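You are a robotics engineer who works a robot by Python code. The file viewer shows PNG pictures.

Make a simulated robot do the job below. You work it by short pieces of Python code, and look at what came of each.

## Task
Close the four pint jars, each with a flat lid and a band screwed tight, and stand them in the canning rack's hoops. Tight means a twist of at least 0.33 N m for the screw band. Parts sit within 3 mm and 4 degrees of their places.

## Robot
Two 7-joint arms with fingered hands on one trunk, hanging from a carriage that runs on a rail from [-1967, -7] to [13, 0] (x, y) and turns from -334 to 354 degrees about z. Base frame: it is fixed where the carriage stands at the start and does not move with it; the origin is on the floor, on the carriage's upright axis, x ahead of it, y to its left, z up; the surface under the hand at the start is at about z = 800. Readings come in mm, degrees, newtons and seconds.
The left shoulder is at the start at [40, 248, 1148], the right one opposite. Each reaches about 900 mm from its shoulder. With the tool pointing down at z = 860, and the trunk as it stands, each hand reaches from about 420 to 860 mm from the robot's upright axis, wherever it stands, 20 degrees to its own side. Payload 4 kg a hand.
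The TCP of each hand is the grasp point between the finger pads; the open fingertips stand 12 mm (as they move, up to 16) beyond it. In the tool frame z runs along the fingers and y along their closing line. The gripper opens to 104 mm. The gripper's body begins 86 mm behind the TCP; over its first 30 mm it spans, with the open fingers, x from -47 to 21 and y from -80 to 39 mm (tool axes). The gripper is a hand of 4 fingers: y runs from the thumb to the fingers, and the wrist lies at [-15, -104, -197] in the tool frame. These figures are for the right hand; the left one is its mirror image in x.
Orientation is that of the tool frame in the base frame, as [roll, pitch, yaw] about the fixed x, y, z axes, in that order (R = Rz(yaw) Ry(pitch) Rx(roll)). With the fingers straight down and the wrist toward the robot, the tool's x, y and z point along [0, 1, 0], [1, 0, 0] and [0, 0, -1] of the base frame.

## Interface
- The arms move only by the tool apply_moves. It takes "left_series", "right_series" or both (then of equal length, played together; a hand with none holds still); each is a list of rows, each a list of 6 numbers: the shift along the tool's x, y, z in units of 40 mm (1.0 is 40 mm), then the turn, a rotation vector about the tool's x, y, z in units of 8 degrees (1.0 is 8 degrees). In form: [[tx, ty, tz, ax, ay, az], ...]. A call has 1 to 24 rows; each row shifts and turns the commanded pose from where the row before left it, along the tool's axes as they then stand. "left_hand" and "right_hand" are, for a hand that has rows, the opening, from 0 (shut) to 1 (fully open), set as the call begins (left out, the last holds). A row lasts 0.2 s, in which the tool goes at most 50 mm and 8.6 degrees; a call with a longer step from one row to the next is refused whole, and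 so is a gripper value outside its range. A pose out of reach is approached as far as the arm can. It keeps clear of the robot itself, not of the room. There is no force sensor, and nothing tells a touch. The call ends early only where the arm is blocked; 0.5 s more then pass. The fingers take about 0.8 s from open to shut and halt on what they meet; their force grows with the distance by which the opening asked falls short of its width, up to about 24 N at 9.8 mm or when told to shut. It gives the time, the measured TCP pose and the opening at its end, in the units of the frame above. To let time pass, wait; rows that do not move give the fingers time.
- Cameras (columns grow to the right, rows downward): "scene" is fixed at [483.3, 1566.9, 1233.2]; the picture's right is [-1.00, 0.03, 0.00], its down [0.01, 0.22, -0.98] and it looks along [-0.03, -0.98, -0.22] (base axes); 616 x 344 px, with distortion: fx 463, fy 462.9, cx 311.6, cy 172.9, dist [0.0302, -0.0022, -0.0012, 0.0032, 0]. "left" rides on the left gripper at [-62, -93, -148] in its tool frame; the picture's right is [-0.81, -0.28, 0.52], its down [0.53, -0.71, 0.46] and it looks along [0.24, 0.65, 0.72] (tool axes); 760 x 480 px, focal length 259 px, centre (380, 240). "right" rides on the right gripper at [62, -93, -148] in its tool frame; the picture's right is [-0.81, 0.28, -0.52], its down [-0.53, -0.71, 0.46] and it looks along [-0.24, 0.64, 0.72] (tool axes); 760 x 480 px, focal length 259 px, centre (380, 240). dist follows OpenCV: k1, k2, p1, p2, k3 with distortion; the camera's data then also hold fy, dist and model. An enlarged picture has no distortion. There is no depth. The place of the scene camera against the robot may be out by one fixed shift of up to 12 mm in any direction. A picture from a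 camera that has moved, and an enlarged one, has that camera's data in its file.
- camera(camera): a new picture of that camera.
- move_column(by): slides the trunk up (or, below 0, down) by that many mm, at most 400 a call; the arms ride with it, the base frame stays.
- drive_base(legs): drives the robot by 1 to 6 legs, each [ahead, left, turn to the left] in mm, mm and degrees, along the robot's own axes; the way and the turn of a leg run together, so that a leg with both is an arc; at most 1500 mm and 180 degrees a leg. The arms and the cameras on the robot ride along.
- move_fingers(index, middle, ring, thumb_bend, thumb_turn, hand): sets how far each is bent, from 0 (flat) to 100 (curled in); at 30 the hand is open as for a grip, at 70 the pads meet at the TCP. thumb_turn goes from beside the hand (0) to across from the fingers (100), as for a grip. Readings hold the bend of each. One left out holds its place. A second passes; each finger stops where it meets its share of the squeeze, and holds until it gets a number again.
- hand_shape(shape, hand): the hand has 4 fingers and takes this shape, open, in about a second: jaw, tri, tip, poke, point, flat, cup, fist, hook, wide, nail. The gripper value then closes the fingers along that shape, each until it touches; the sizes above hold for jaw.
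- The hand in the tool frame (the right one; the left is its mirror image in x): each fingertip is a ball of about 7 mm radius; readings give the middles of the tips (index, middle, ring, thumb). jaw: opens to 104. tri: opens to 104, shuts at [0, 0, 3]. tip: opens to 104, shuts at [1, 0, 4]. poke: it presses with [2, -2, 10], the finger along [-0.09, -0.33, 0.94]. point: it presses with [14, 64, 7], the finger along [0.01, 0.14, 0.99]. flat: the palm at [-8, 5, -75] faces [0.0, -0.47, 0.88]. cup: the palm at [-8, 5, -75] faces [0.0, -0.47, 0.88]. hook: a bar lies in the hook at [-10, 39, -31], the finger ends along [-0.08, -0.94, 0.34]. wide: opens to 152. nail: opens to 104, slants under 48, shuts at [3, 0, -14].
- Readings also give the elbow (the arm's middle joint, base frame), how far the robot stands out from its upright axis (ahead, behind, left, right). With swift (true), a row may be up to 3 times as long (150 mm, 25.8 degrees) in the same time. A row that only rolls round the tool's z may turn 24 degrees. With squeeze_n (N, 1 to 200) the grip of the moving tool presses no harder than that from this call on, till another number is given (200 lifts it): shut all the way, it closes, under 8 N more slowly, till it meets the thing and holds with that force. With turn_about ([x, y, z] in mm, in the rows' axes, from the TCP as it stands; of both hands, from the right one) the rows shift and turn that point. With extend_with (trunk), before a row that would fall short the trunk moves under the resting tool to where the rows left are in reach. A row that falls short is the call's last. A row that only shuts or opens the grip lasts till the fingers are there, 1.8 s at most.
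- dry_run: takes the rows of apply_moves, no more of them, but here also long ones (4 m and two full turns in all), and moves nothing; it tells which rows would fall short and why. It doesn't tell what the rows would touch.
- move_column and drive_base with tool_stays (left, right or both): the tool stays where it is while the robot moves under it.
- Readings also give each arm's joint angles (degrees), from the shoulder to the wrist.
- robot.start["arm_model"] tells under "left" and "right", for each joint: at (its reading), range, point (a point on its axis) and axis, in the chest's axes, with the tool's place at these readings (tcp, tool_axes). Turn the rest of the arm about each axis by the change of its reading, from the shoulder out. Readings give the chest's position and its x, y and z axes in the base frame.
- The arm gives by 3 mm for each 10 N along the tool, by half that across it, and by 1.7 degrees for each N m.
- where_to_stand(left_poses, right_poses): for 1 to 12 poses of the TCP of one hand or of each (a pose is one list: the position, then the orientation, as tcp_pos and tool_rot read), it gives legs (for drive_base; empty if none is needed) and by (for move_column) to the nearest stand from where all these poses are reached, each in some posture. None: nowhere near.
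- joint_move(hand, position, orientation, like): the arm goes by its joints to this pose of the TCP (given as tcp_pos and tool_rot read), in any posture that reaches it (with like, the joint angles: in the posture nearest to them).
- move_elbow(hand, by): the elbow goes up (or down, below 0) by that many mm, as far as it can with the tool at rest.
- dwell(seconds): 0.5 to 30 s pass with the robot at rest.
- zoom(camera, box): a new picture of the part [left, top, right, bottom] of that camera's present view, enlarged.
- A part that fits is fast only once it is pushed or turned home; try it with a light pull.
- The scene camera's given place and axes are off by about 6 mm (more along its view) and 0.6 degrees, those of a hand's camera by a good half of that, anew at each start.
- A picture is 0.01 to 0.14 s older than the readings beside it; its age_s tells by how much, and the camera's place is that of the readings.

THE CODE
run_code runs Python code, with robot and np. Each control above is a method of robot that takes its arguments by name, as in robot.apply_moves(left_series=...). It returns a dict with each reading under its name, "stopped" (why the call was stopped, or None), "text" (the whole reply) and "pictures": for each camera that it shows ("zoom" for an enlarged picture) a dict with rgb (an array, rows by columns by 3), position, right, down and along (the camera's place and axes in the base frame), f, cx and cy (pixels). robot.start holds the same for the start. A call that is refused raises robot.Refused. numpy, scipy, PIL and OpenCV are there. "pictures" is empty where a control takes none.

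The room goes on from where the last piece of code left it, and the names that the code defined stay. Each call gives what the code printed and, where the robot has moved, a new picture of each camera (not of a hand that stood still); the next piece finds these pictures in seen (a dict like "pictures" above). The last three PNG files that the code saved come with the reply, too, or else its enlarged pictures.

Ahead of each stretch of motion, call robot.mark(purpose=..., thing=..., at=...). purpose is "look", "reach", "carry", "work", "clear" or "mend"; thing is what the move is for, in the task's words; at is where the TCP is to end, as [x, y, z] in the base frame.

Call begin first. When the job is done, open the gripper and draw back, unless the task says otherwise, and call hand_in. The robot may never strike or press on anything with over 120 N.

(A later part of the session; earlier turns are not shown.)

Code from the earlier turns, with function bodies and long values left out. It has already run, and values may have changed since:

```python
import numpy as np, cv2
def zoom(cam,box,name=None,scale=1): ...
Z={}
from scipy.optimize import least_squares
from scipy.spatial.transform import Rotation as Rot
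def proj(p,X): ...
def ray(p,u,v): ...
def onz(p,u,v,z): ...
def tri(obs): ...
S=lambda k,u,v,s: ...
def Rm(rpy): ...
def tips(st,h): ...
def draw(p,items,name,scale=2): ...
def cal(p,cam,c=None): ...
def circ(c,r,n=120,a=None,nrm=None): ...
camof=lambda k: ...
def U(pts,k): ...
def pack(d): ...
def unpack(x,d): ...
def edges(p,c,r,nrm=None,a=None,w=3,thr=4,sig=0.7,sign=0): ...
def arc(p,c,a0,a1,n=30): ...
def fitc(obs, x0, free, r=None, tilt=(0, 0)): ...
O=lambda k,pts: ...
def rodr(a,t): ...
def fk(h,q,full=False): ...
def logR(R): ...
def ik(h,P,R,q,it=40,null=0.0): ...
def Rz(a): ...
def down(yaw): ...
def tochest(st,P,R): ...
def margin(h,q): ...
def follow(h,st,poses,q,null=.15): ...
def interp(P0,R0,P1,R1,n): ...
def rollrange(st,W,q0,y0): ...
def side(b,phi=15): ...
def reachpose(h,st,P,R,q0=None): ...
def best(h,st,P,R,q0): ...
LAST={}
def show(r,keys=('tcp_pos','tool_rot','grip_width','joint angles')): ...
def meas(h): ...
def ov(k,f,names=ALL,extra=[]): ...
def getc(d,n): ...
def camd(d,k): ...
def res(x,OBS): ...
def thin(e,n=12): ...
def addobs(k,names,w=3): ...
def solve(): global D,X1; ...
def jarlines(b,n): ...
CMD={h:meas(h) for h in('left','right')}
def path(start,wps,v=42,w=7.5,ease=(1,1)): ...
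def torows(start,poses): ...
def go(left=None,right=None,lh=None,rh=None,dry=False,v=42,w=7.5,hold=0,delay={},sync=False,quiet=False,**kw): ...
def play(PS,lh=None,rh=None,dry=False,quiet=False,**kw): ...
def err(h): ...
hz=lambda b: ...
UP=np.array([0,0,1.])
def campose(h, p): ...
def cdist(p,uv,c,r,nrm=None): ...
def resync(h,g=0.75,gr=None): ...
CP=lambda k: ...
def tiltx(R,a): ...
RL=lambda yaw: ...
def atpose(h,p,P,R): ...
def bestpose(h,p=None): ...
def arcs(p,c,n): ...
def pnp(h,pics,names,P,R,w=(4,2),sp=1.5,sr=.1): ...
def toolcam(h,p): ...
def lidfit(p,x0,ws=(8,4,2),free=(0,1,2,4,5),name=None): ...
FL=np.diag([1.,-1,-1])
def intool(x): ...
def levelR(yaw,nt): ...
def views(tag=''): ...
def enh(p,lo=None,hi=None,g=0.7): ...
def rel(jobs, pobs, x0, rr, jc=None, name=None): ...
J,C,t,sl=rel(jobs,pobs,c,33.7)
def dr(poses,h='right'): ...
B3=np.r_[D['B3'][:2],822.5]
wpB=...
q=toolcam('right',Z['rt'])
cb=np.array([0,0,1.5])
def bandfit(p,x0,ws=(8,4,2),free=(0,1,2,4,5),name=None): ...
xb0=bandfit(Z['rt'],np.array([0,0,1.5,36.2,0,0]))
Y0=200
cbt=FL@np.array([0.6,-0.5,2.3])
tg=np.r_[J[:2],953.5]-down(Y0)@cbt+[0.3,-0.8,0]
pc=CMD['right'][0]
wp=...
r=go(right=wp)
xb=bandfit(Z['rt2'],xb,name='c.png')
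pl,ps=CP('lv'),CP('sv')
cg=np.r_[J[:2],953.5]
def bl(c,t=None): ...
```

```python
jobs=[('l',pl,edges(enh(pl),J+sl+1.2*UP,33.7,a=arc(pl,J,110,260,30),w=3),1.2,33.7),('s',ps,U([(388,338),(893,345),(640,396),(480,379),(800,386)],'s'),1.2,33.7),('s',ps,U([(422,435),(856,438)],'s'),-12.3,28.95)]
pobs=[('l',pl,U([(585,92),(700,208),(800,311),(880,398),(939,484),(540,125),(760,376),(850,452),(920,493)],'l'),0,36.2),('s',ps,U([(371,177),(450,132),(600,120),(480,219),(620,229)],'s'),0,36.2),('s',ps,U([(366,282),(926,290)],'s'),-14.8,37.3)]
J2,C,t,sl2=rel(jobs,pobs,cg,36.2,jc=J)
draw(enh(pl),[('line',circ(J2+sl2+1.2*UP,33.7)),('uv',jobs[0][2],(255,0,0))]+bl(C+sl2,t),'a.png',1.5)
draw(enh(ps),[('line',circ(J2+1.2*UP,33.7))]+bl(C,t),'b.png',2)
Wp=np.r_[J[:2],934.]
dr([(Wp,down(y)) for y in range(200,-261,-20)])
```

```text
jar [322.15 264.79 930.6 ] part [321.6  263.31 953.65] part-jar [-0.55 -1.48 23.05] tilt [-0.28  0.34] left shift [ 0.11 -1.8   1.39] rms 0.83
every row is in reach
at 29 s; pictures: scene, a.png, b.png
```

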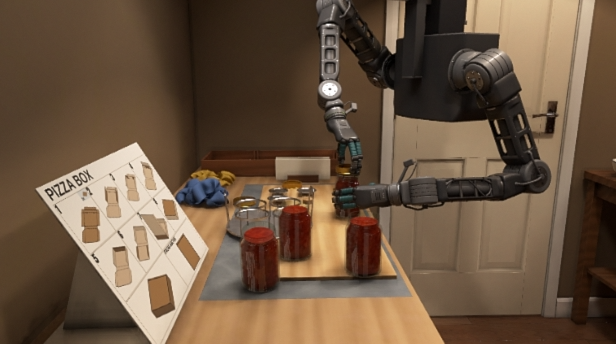

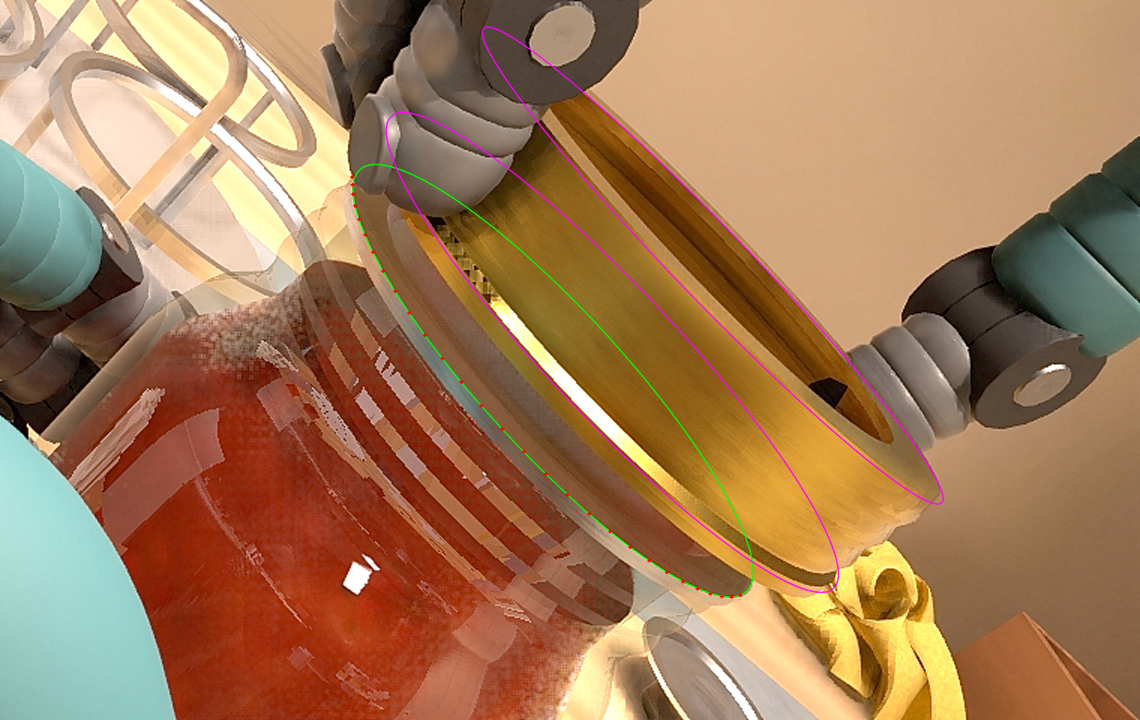

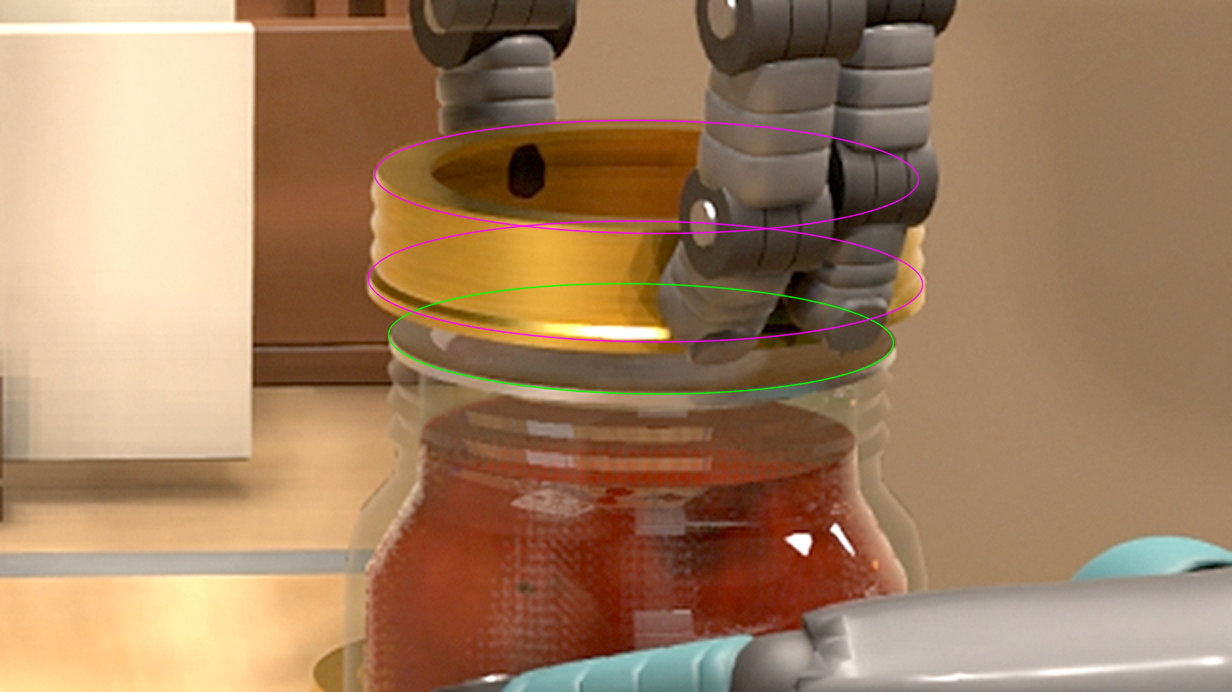

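```python
pc=CMD['right'][0]+[0.5,1.3,0]
robot.mark(purpose='carry',thing='screw band',at=list(map(float,pc-16*UP)))
ZB0=CMD['right'][0][2]; TOP0=23.05
r=go(right=[(pc-3*UP,down(Y0)),(pc-16*UP,down(Y0))],v=4);print(r['right_fingertips'])
def look(c,t=None,fit=True):
    global pl,ps
    Z['lv']=zoom('left',[370,160,520,305]);Z['sv']=zoom('scene',[320,158,374,190]);pl,ps=CP('lv'),CP('sv')
    draw(enh(pl),[('line',circ(J2+sl2-12.6*UP,28.95))]+bl(c+sl2,t),'a.png',1.5)
    draw(enh(ps),[('line',circ(J2-12.6*UP,28.95))]+bl(c,t),'b.png',2)
look(J2+7.05*UP)
Z['rt2']=zoom('right',[320,215,440,365]);print(bandfit(Z['rt2'],xb,name='c.png'))
```

```text
t 31.0 stopped None chest [-0.1, 0.3, 1218.0] [-4.5, -2.4, 24.5]
  left [322.7, 263.5, 874.0] [178.9, 75.0, 119.0] 70.4 [-25.8, 12.7, 0.0, 119.7, 80.2, -43.0, 8.7]
  right [325.0, 266.6, 939.2] [-179.9, 0.2, -160.2] 67.2 [130.2, -5.3, -143.0, 106.6, -139.8, -10.6, -98.6]
  err right [1.2 1.8 4. ] [-0.03 -0.22 -0.2 ]
[[10.1, 41.4, 4.0], [-9.6, 39.5, 4.6], [-24.4, -3.8, -65.3], [-1.3, -41.2, 2.8]]
[ 1.51  1.88  6.15 36.2  -0.67 -8.94]
at 31 s; pictures: scene, right, a.png, b.png, c.png
```

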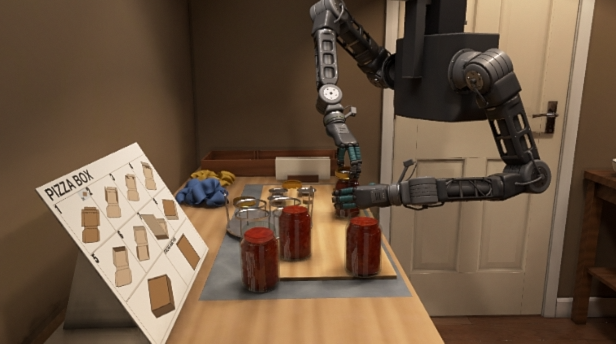

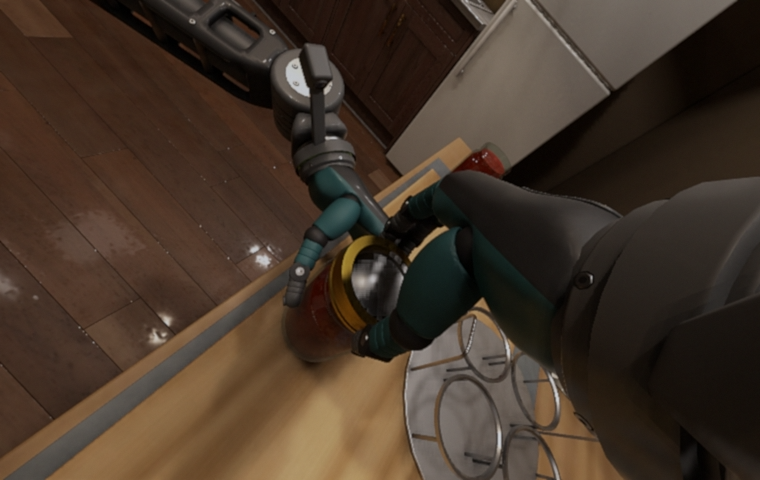

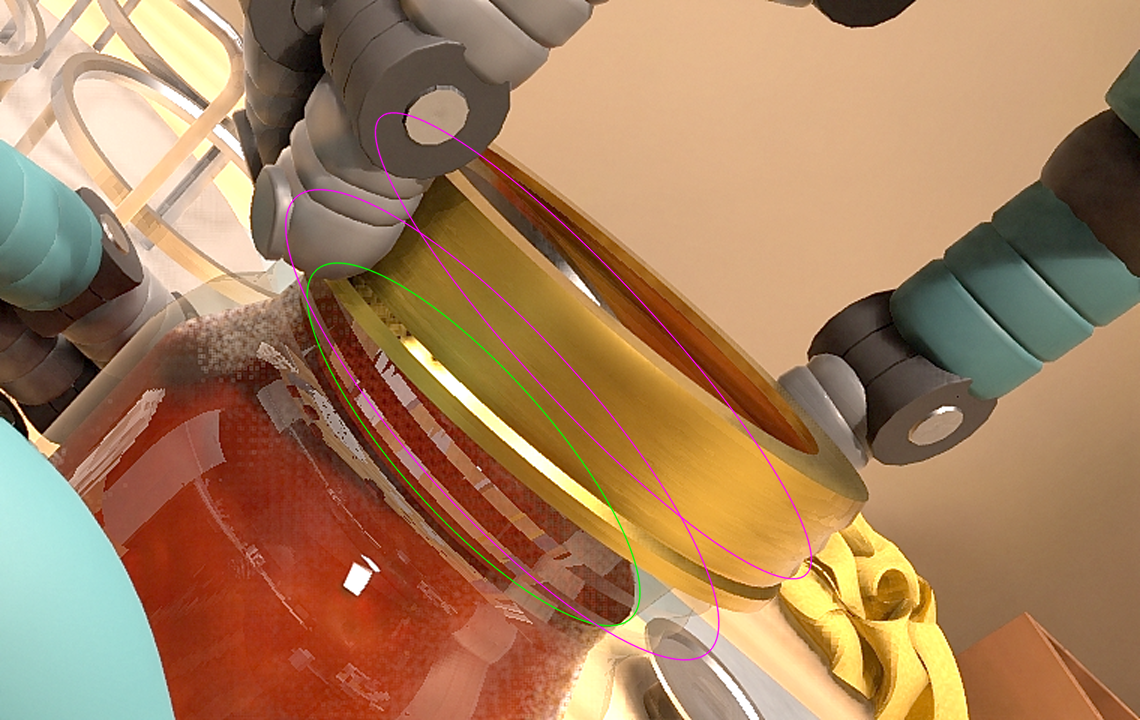

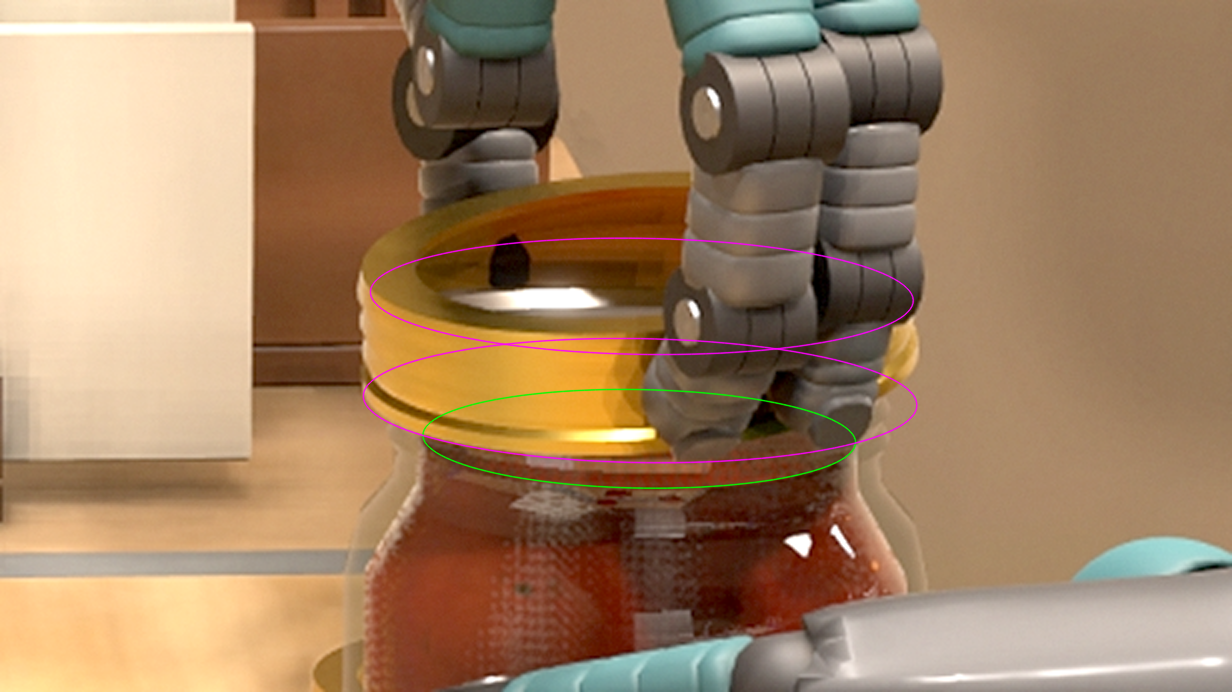

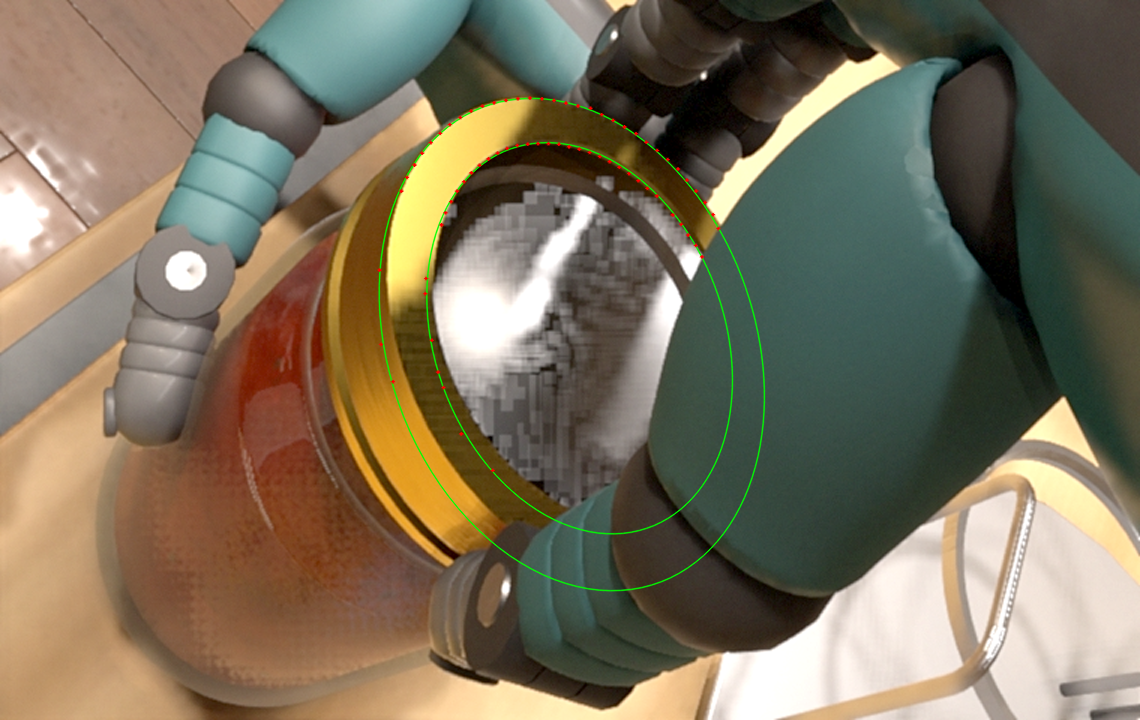

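```python
jobs=[('l',pl,U([(632,575),(634,605),(615,622)],'l'),-12.6,28.95),('s',ps,U([(422,437),(856,440)],'s'),-12.6,28.95)]
pobs=[('l',pl,U([(490,150),(600,235),(720,340),(800,420),(867,493),(445,177),(780,467),(850,498)],'l'),0,36.2),('s',ps,U([(360,280),(420,218),(540,185),(650,173),(420,318),(540,336)],'s'),0,36.2),('s',ps,U([(919,350)],'s'),-14.8,37.3)]
def fb(v):
    n=Rot.from_rotvec(np.radians([*v[3:5],0])).apply(UP)
    return np.concatenate([cdist(p,uv,v[:3]+dz*n+(sl2 if cam=='l' else 0),ra,v[3:5]) for cam,p,uv,dz,ra in pobs])
s=least_squares(fb,np.r_[J2+12*UP,-6,8],loss='soft_l1');print(s.x[:3]-J2,s.x[3:],s.fun)
Cb,tb=s.x[:3],s.x[3:];nb=Rot.from_rotvec(np.radians([*tb,0])).apply(UP);print('bottom centre',Cb-16*nb-J2)
draw(enh(pl),[('line',circ(J2+sl2+1.2*UP,33.7))]+bl(Cb+sl2,tb),'a.png',1.5)
draw(enh(ps),[('line',circ(J2+1.2*UP,33.7))]+bl(Cb,tb),'b.png',2)
zoom('left',[430,245,490,300],'c.png',1.5)
```

```text
[ 1.48  0.83 12.59] [-4.24  5.87] [-0.06 -0.39 -1.39 -3.4  -0.47  0.85  3.09 -4.22  0.48  2.36  2.04  1.75 -2.24 -1.42  0.61]
bottom centre [-0.15 -0.35 -3.28]
at 31 s; pictures: a.png, b.png, c.png
```

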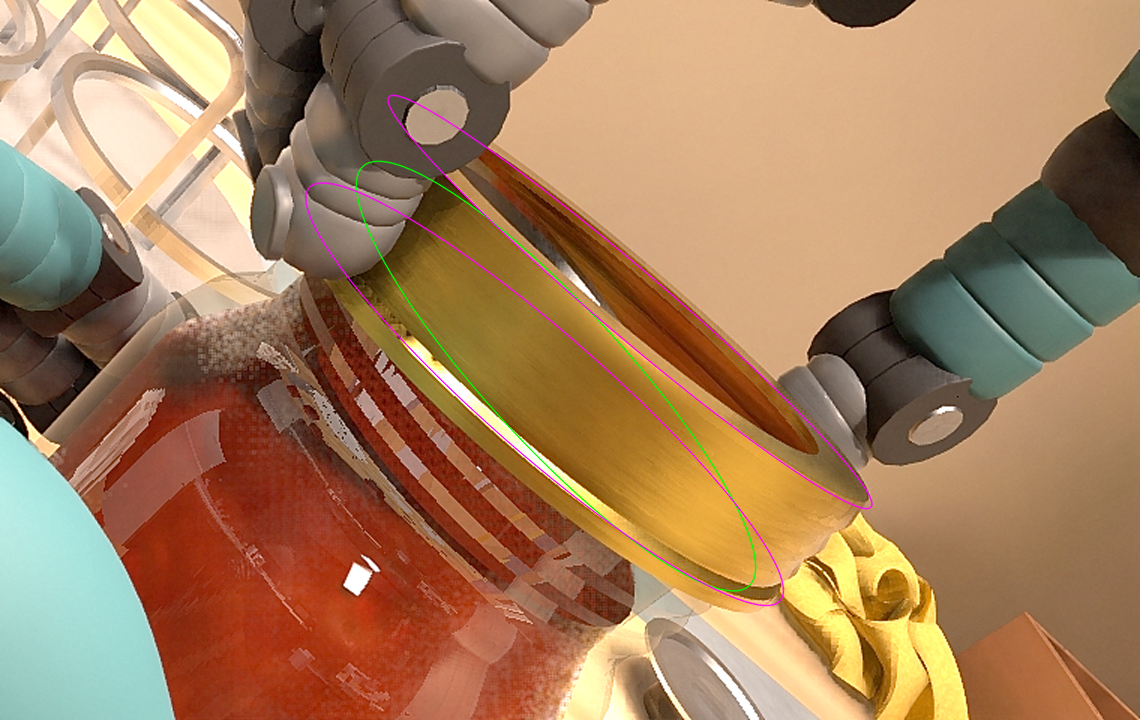

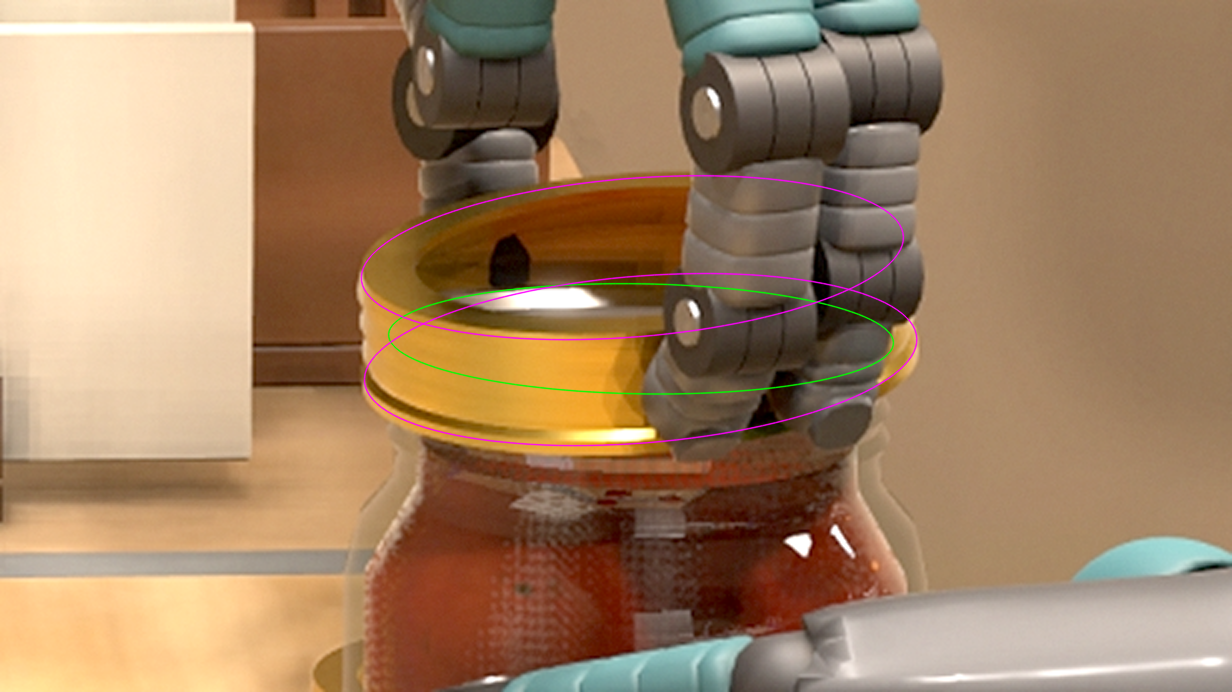

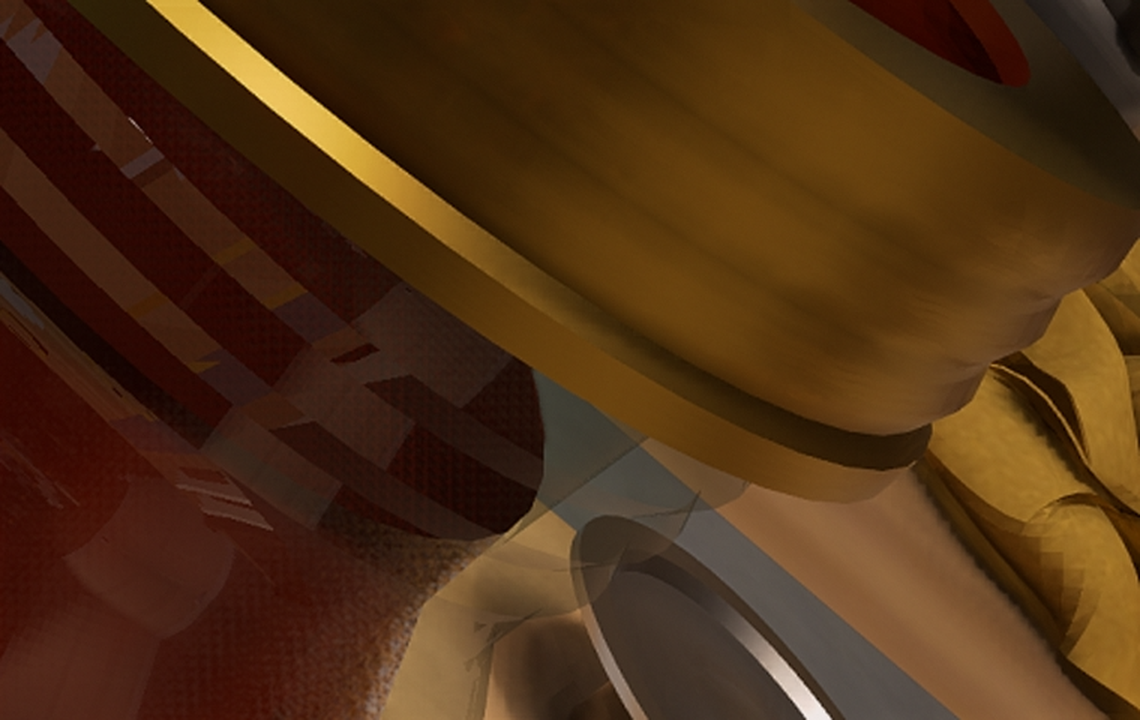

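```python
pc=CMD['right'][0]
robot.mark(purpose='mend',thing='screw band',at=list(map(float,pc+3.3*UP+2*hz(216))))
r=go(right=[(pc+3.3*UP+0.5*hz(216),down(Y0)),(pc+3.3*UP+2.2*hz(216),down(Y0))],v=3);print(r['right_fingertips'])
def bandworld(C0,t0,ws=(10,5,3),jar=None):
    global pl,ps
    Z['lv']=zoom('left',[370,160,520,305]);Z['sv']=zoom('scene',[320,158,374,190]);pl,ps=CP('lv'),CP('sv')
    return
bandworld(0,0)
draw(enh(pl),[('line',circ(J2+sl2-12.6*UP,28.95))]+bl(Cb+sl2,tb),'a.png',1.5)
draw(enh(ps),[('line',circ(J2-12.6*UP,28.95))]+bl(Cb,tb),'b.png',2)
```

```text
t 32.3 stopped None chest [-0.1, 0.2, 1218.1] [-4.5, -2.4, 24.5]
  left [322.6, 263.1, 874.0] [179.5, 75.0, 119.4] 70.7 [-25.8, 12.7, 0.0, 119.7, 80.1, -43.0, 8.8]
  right [322.9, 263.9, 938.7] [-180.0, 0.5, -160.3] 66.0 [128.7, -3.2, -141.5, 107.2, -151.1, -8.8, -89.4]
  err right [0.9 0.4 0.2] [ 0.17 -0.47 -0.3 ]
[[10.1, 41.4, 4.0], [-9.6, 39.5, 4.6], [-24.4, -3.8, -65.3], [0.0, -41.5, 3.2]]
at 32 s; pictures: scene, a.png, b.png
```

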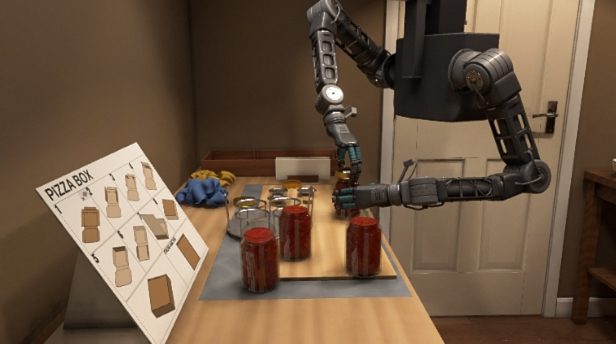

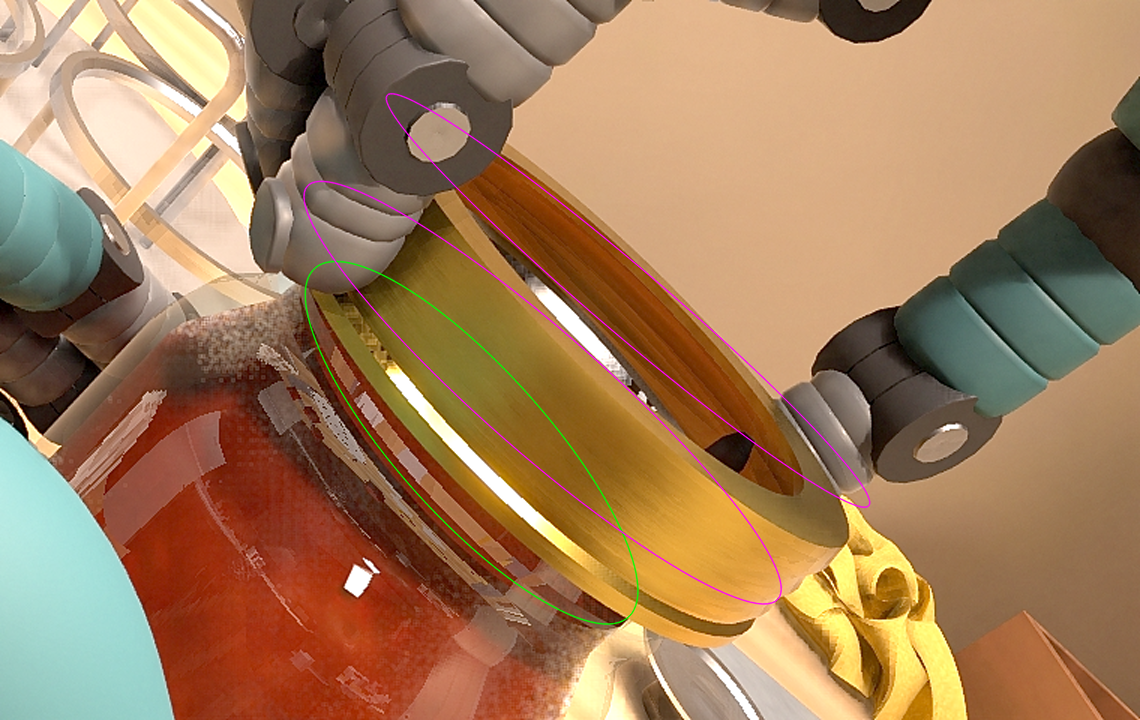

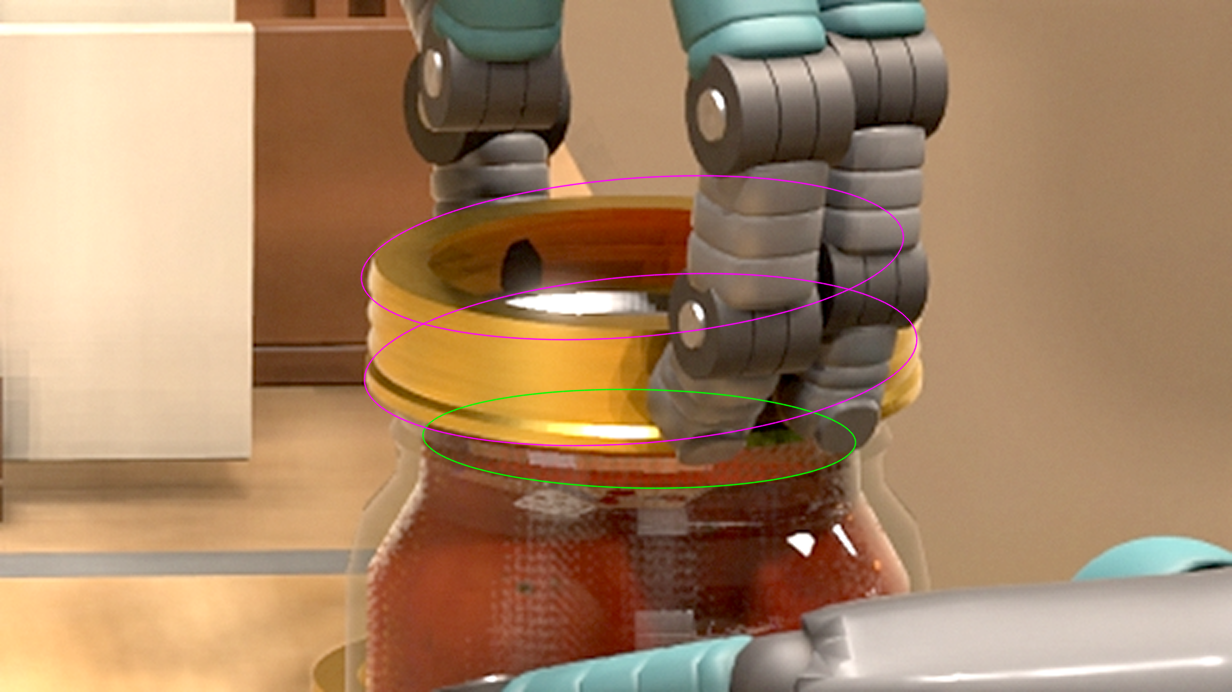

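```python
def soft(r,s=1): return np.sign(r)*np.sqrt(np.log1p((r/s)**2))
BEAD=[-16.0,37.0]
def jarshift(p,Jc,w=(8,3)):
    # apparent shift of the jar in a picture, from the fill's side/body silhouette is not needed: handled by caller
    pass
def bandauto(C0,t0,ws=(10,5,2.5),freebead=False,name=True,sh=None,pics=None):
    global pl,ps
    if pics is None:
        Z['lv']=zoom('left',[370,160,520,305]);Z['sv']=zoom('scene',[320,158,374,190]);pl,ps=CP('lv'),CP('sv')
    sh=sl2 if sh is None else sh
    v=np.r_[C0,t0,BEAD];cams=[(enh(pl),sh),(enh(ps),np.zeros(3))]
    def gold(p,e,c):
        # keep edge points that have gold on one side
        hsv=cv2.cvtColor(p['rgb'],cv2.COLOR_RGB2HSV);m=((hsv[...,0]>=15)&(hsv[...,0]<=35)&(hsv[...,1]>125)).astype(np.uint8);m=cv2.dilate(m,np.ones((7,7)))
        return e[m[e[:,1].round().astype(int),e[:,0].round().astype(int)]>0] if len(e) else e
    for w in ws:
        ob=[];n=Rot.from_rotvec(np.radians([*v[3:5],0])).apply(UP)
        for p,s_ in cams:
            c=v[:3]+s_
            ob.append((p,s_,0,gold(p,edges(p,c,36.2,v[3:5],arc(p,c,-95,95,40),w=w),c)))
            ob.append((p,s_,1,gold(p,edges(p,c+v[5]*n,v[6],v[3:5],arc(p,c,90,270,40),w=w),c)))
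        def f(u):
            n=Rot.from_rotvec(np.radians([*u[3:5],0])).apply(UP)
            r=np.concatenate([cdist(p,e,u[:3]+s_+(u[5]*n if k else 0),u[6] if k else 36.2,u[3:5]) for p,s_,k,e in ob if len(e)])
            return np.r_[soft(r),(u[5:]-BEAD)*(1 if freebead else 100)]
        v=least_squares(f,v).x
    if name:
        n=Rot.from_rotvec(np.radians([*v[3:5],0])).apply(UP)
        for (p,s_),f_,sc in zip(cams,('a.png','b.png'),(1.5,2)):
            draw(p,[('line',circ(J2+s_-12.6*UP,28.95)),('line',circ(v[:3]+s_,36.2,nrm=v[3:5]),(255,0,255)),('line',circ(v[:3]+s_+v[5]*n,v[6],nrm=v[3:5]),(255,0,255))]+[('uv',e,(255,0,0)) for q,_,k,e in ob if q is p and len(e)],f_,sc)
    print('band-jar',v[:3]-J2,'tilt',v[3:5],'bead',v[5:])
    return v
vb=bandauto(J2+[0,0,11.3],[0,1.5],freebead=True)
```

```text
band-jar [ 0.19 -0.28 10.9 ] tilt [-2.38  1.81] bead [-14.93  36.9 ]
at 32 s; pictures: a.png, b.png
```

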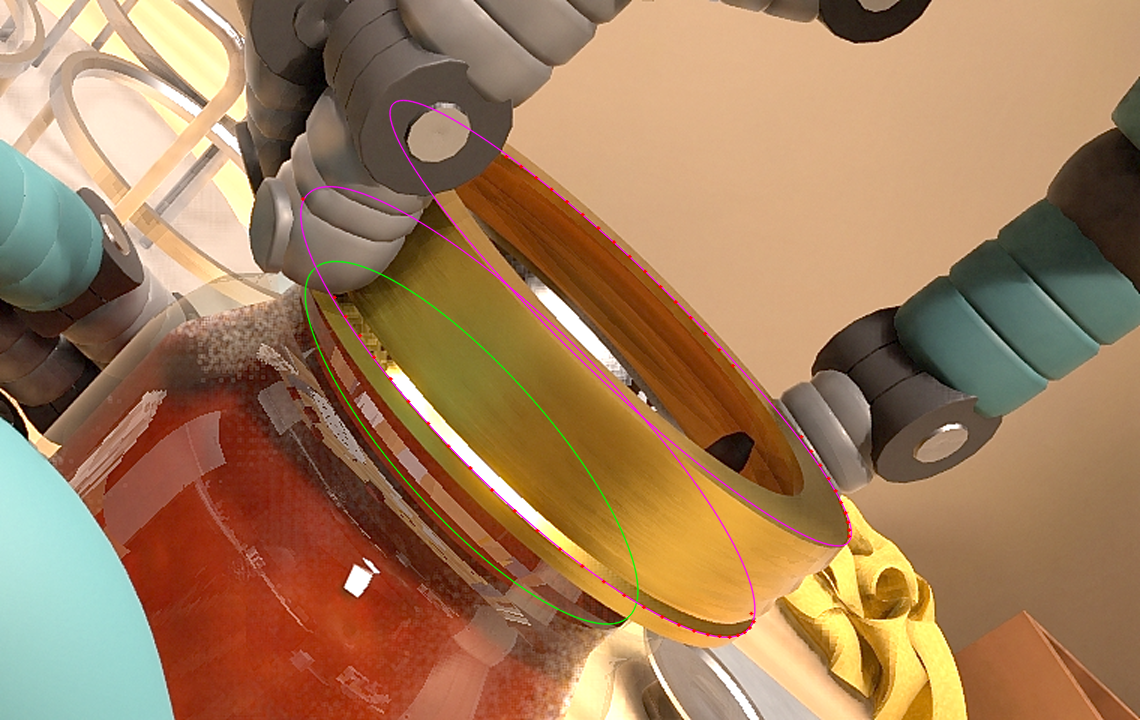

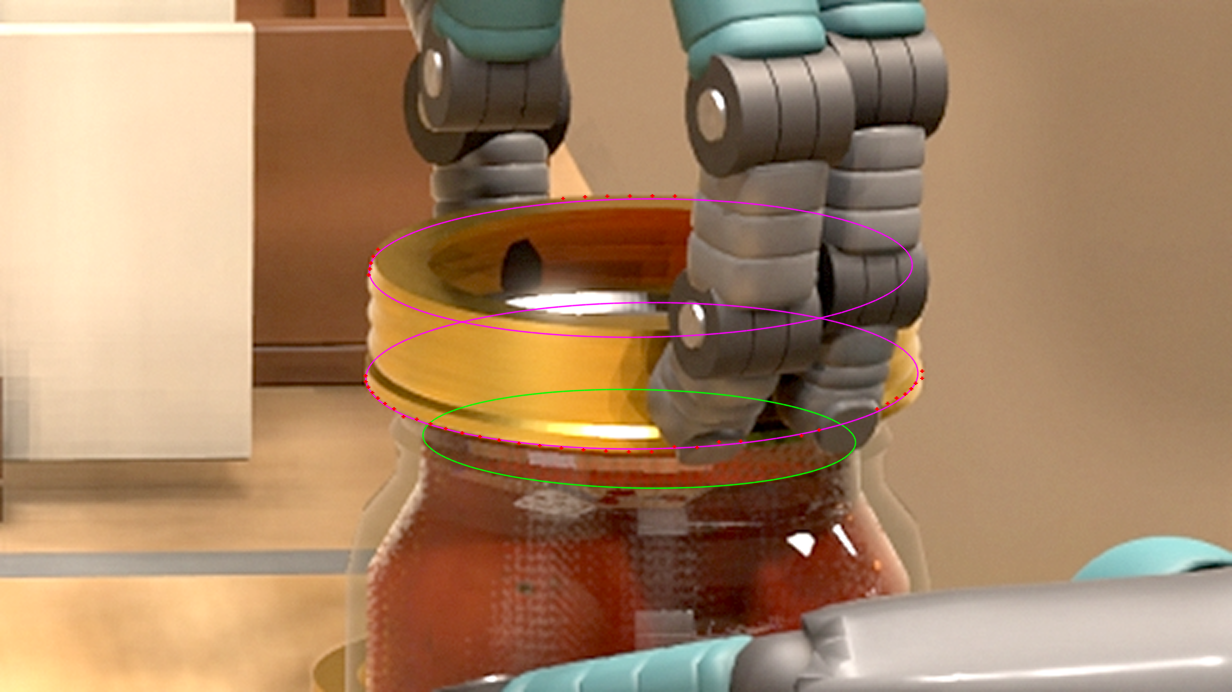

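```python
pc=CMD['right'][0]
TR=Rot.from_rotvec(np.radians([1.2,-1.2,0])).as_matrix()@down(Y0)
robot.mark(purpose='carry',thing='screw band',at=list(map(float,pc-5.5*UP)))
r=go(right=[(pc-5.5*UP+[0,0.2,0],TR)],v=2.5);print(r['right_fingertips'])
BEAD=[-16.3,37.0]
vb=bandauto(J2+[0,0,6],[0,0],ws=(8,4,2.5))
```

```text
t 33.3 stopped None chest [0.1, 0.1, 1218.3] [-4.5, -2.4, 24.5]
  left [322.7, 263.2, 874.0] [179.5, 75.0, 119.4] 70.3 [-25.8, 12.7, 0.0, 119.7, 80.3, -43.1, 8.7]
  right [322.9, 265.1, 936.8] [178.7, 1.7, -160.1] 65.0 [126.9, -1.2, -140.2, 108.2, -152.0, -5.9, -91.3]
  err right [0.9 1.4 3.8] [ 0.6   0.05 -0.07]
[[9.0, 39.6, 4.4], [-9.6, 39.5, 4.6], [-24.4, -3.8, -65.3], [-0.3, -42.3, 3.6]]
band-jar [-0.77  2.34  6.06] tilt [0.35 1.64] bead [-16.3  37. ]
at 33 s; pictures: scene, a.png, b.png
```

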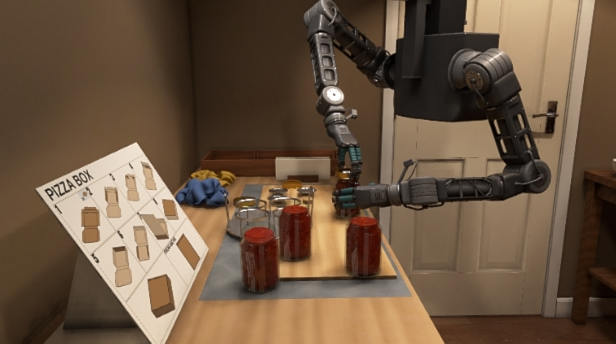

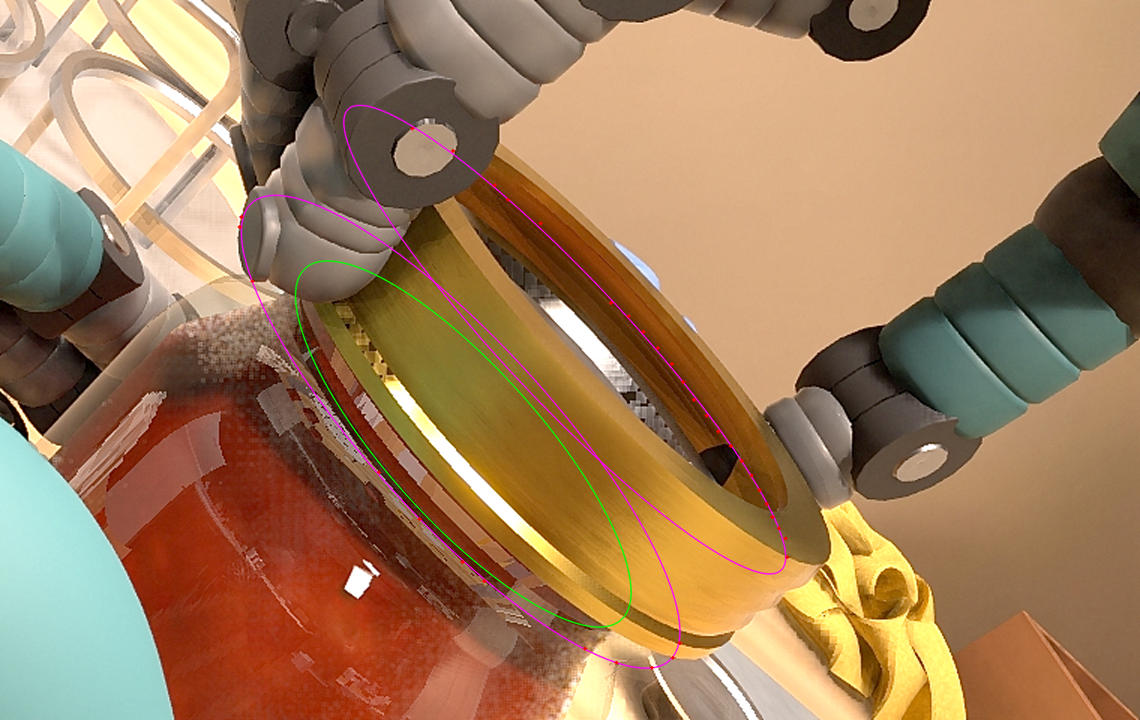

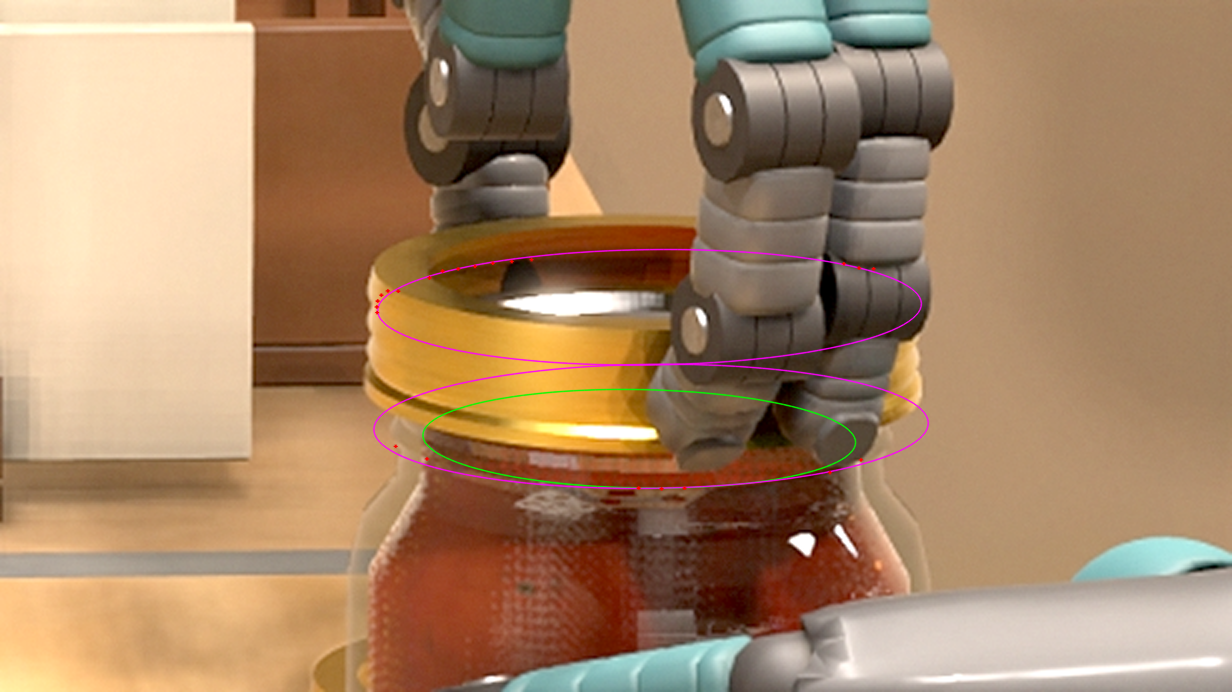

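```python
vb=bandauto(J2+[0,0,10.2],[0,0],ws=(6,3,2),name=False);H0=vb[2]-J2[2]
cbt=np.array([0.8,0.2,0.]);YAW=200.
CB=CMD['right'][0]+CMD['right'][1]@cbt;print(CB,J2)
def screw(y1,z1,cb1=None,step=12,z0=None,dry=False,ease=True,**kw):
    global YAW,CB
    y0=YAW;n=int(np.ceil(abs(y1-y0)/step))+(2 if ease else 0)
    k=np.arange(n);sp=np.minimum.reduce([np.ones(n),(k+1)/2.,(n-k)/2.5]) if ease else np.ones(n);s=np.cumsum(sp)/sp.sum()
    zc=CMD['right'][0][2];z0=zc if z0 is None else z0;c0=CB[:2].copy();c1=c0 if cb1 is None else np.array(cb1[:2])
    E=logR(CMD['right'][1]@down(y0).T);ps=[]
    for i,u in enumerate(s):
        y=y0+(y1-y0)*u;b=max(0,1-(i+1)/3);R=Rot.from_rotvec(E*b).as_matrix()@down(y)
        z=z0+(z1-z0)*u+(zc-z0)*b
        ps.append((np.r_[c0+(c1-c0)*u,z]-R@cbt,R))
    if dry: return play({'right':ps},dry=True)
    try: r=play({'right':ps},**kw)
    finally: YAW=y1;CB=np.r_[c1,z1]
    print('  elbow',r['right_elbow'],'tips',r['right_fingertips'],'left',err('left'))
    return r
robot.mark(purpose='work',thing='screw band',at=[322.3,264.5,933.0])
r=screw(80,932.8,cb1=[322.2,264.5],z0=934.6,step=8.2)
vb=bandauto(J2+[0,0,8.5],[0,0],ws=(10,5,2.5))
```

```text
band-jar [-0.28 -0.4  10.39] tilt [-0.15  0.01] bead [-16.3  37. ]
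[321.2  263.64 932.98] [322.15 264.79 930.6 ]
t 37.0 stopped None chest [-0.0, 0.0, 1220.0] [-4.5, -2.4, 24.5]
  left [323.7, 263.4, 873.5] [178.9, 75.0, 118.9] 69.5 [-25.6, 12.7, 0.0, 119.3, 80.6, -43.1, 8.3]
  right [321.7, 264.2, 934.8] [179.6, 0.0, 79.9] 66.0 [87.4, -5.1, -101.5, 98.2, -119.0, 107.5, -42.8]
  err right [-0.2  0.5  2. ] [-0.07 -0.39 -0.1 ]
  elbow [405.9, -21.7, 1198.6] tips [[8.4, 40.9, 3.9], [-9.6, 39.5, 4.6], [-24.4, -3.8, -65.3], [0.0, -40.4, 2.9]] left (array([ 0.9,  0.5, -0.3]), array([ 0.1 , -0.18, -0.06]))
band-jar [0.09 0.65 9.17] tilt [1.45 0.05] bead [-16.3  37. ]
at 37 s; pictures: scene, right, a.png, b.png
```

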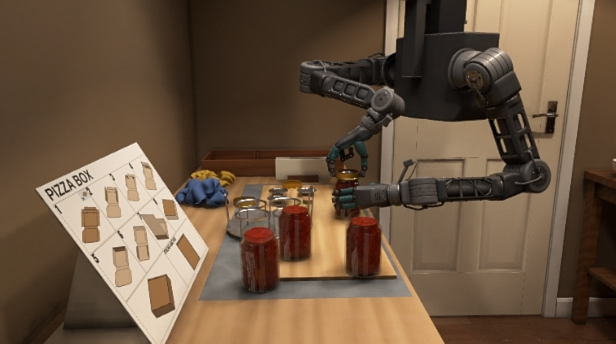

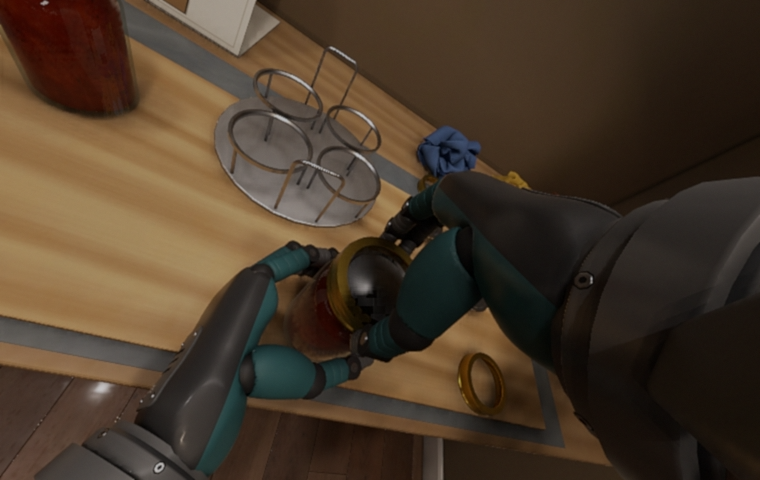

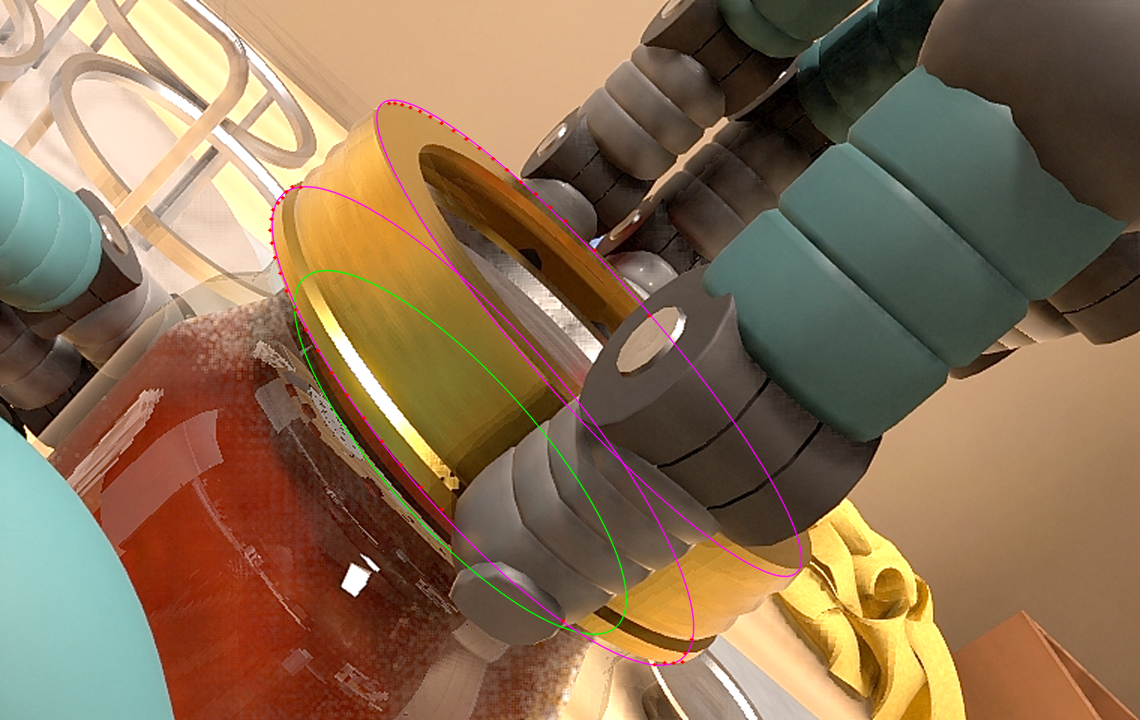

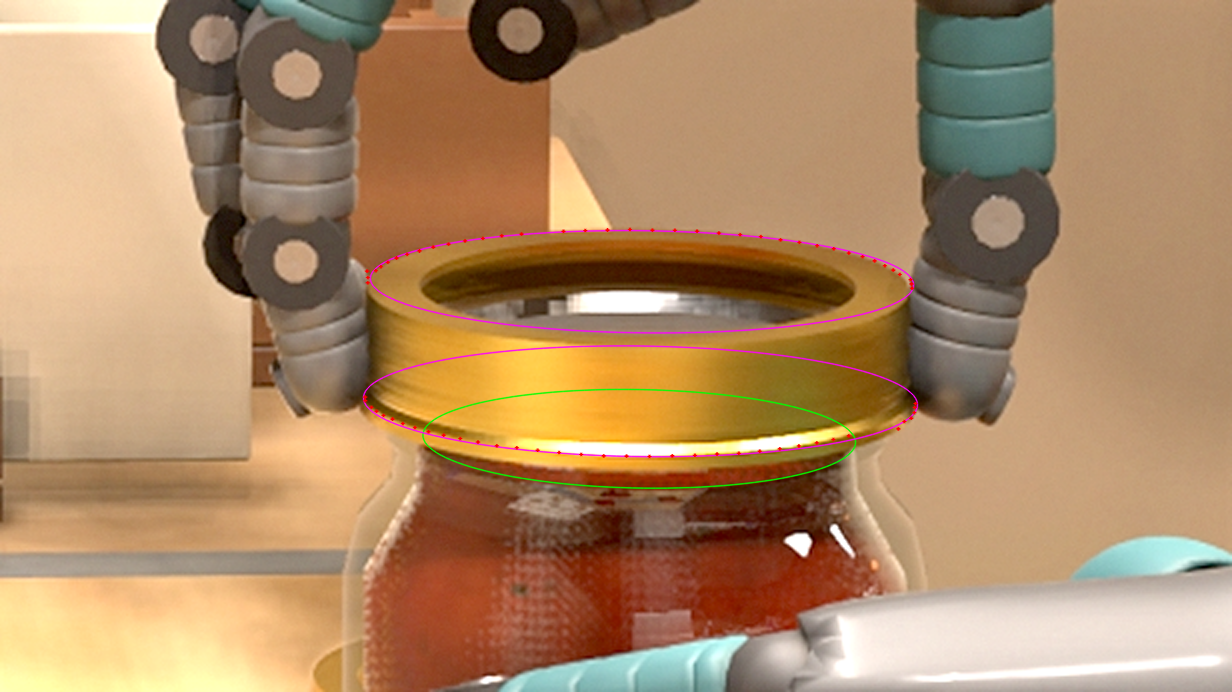

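```python
def bandz(z0,name='b.png',ws=(9,4,2),Jc=None):
    global ps
    Jc=J2 if Jc is None else Jc
    Z['sv']=zoom('scene',[320,158,374,190]);ps=CP('sv');p=enh(ps);x=np.r_[Jc[:2],Jc[2]+z0,36.2,0,0]
    hsv=cv2.cvtColor(p['rgb'],cv2.COLOR_RGB2HSV);m=((hsv[...,0]>=14)&(hsv[...,0]<=35)&(hsv[...,1]>125)).astype(np.uint8)
    for w in ws:
        e=edges(p,x[:3],36.2,None,arc(p,x[:3],-92,92,60),w=w)
        c=proj(p,x[:3])[0];d=e-c;d=d/np.linalg.norm(d*[1/16,1],axis=1)[:,None]*[1/16,1]
        i=(e-3*d).round().astype(int);o=(e+3*d).round().astype(int)
        e=e[(m[i[:,1],i[:,0]]>0)&(m[o[:,1],o[:,0]]==0)]
        if len(e)>4: x,rm=fitc([(p,e)],x,[0,2])
    if name: draw(p,[('line',circ(x[:3],36.2),(255,0,255)),('uv',e,(255,0,0))],name,2)
    print('band top over rim',round(x[2]-Jc[2],2),'dx',round(x[0]-Jc[0],2),'n',len(e))
    return x[2]-Jc[2]
bandz(8.5)
dr([(Wp,down(y)) for y in range(60,-281,-20)])
```

```text
band top over rim 8.28 dx 0.17 n 56
every row is in reach
at 37 s; pictures: scene, b.png
```

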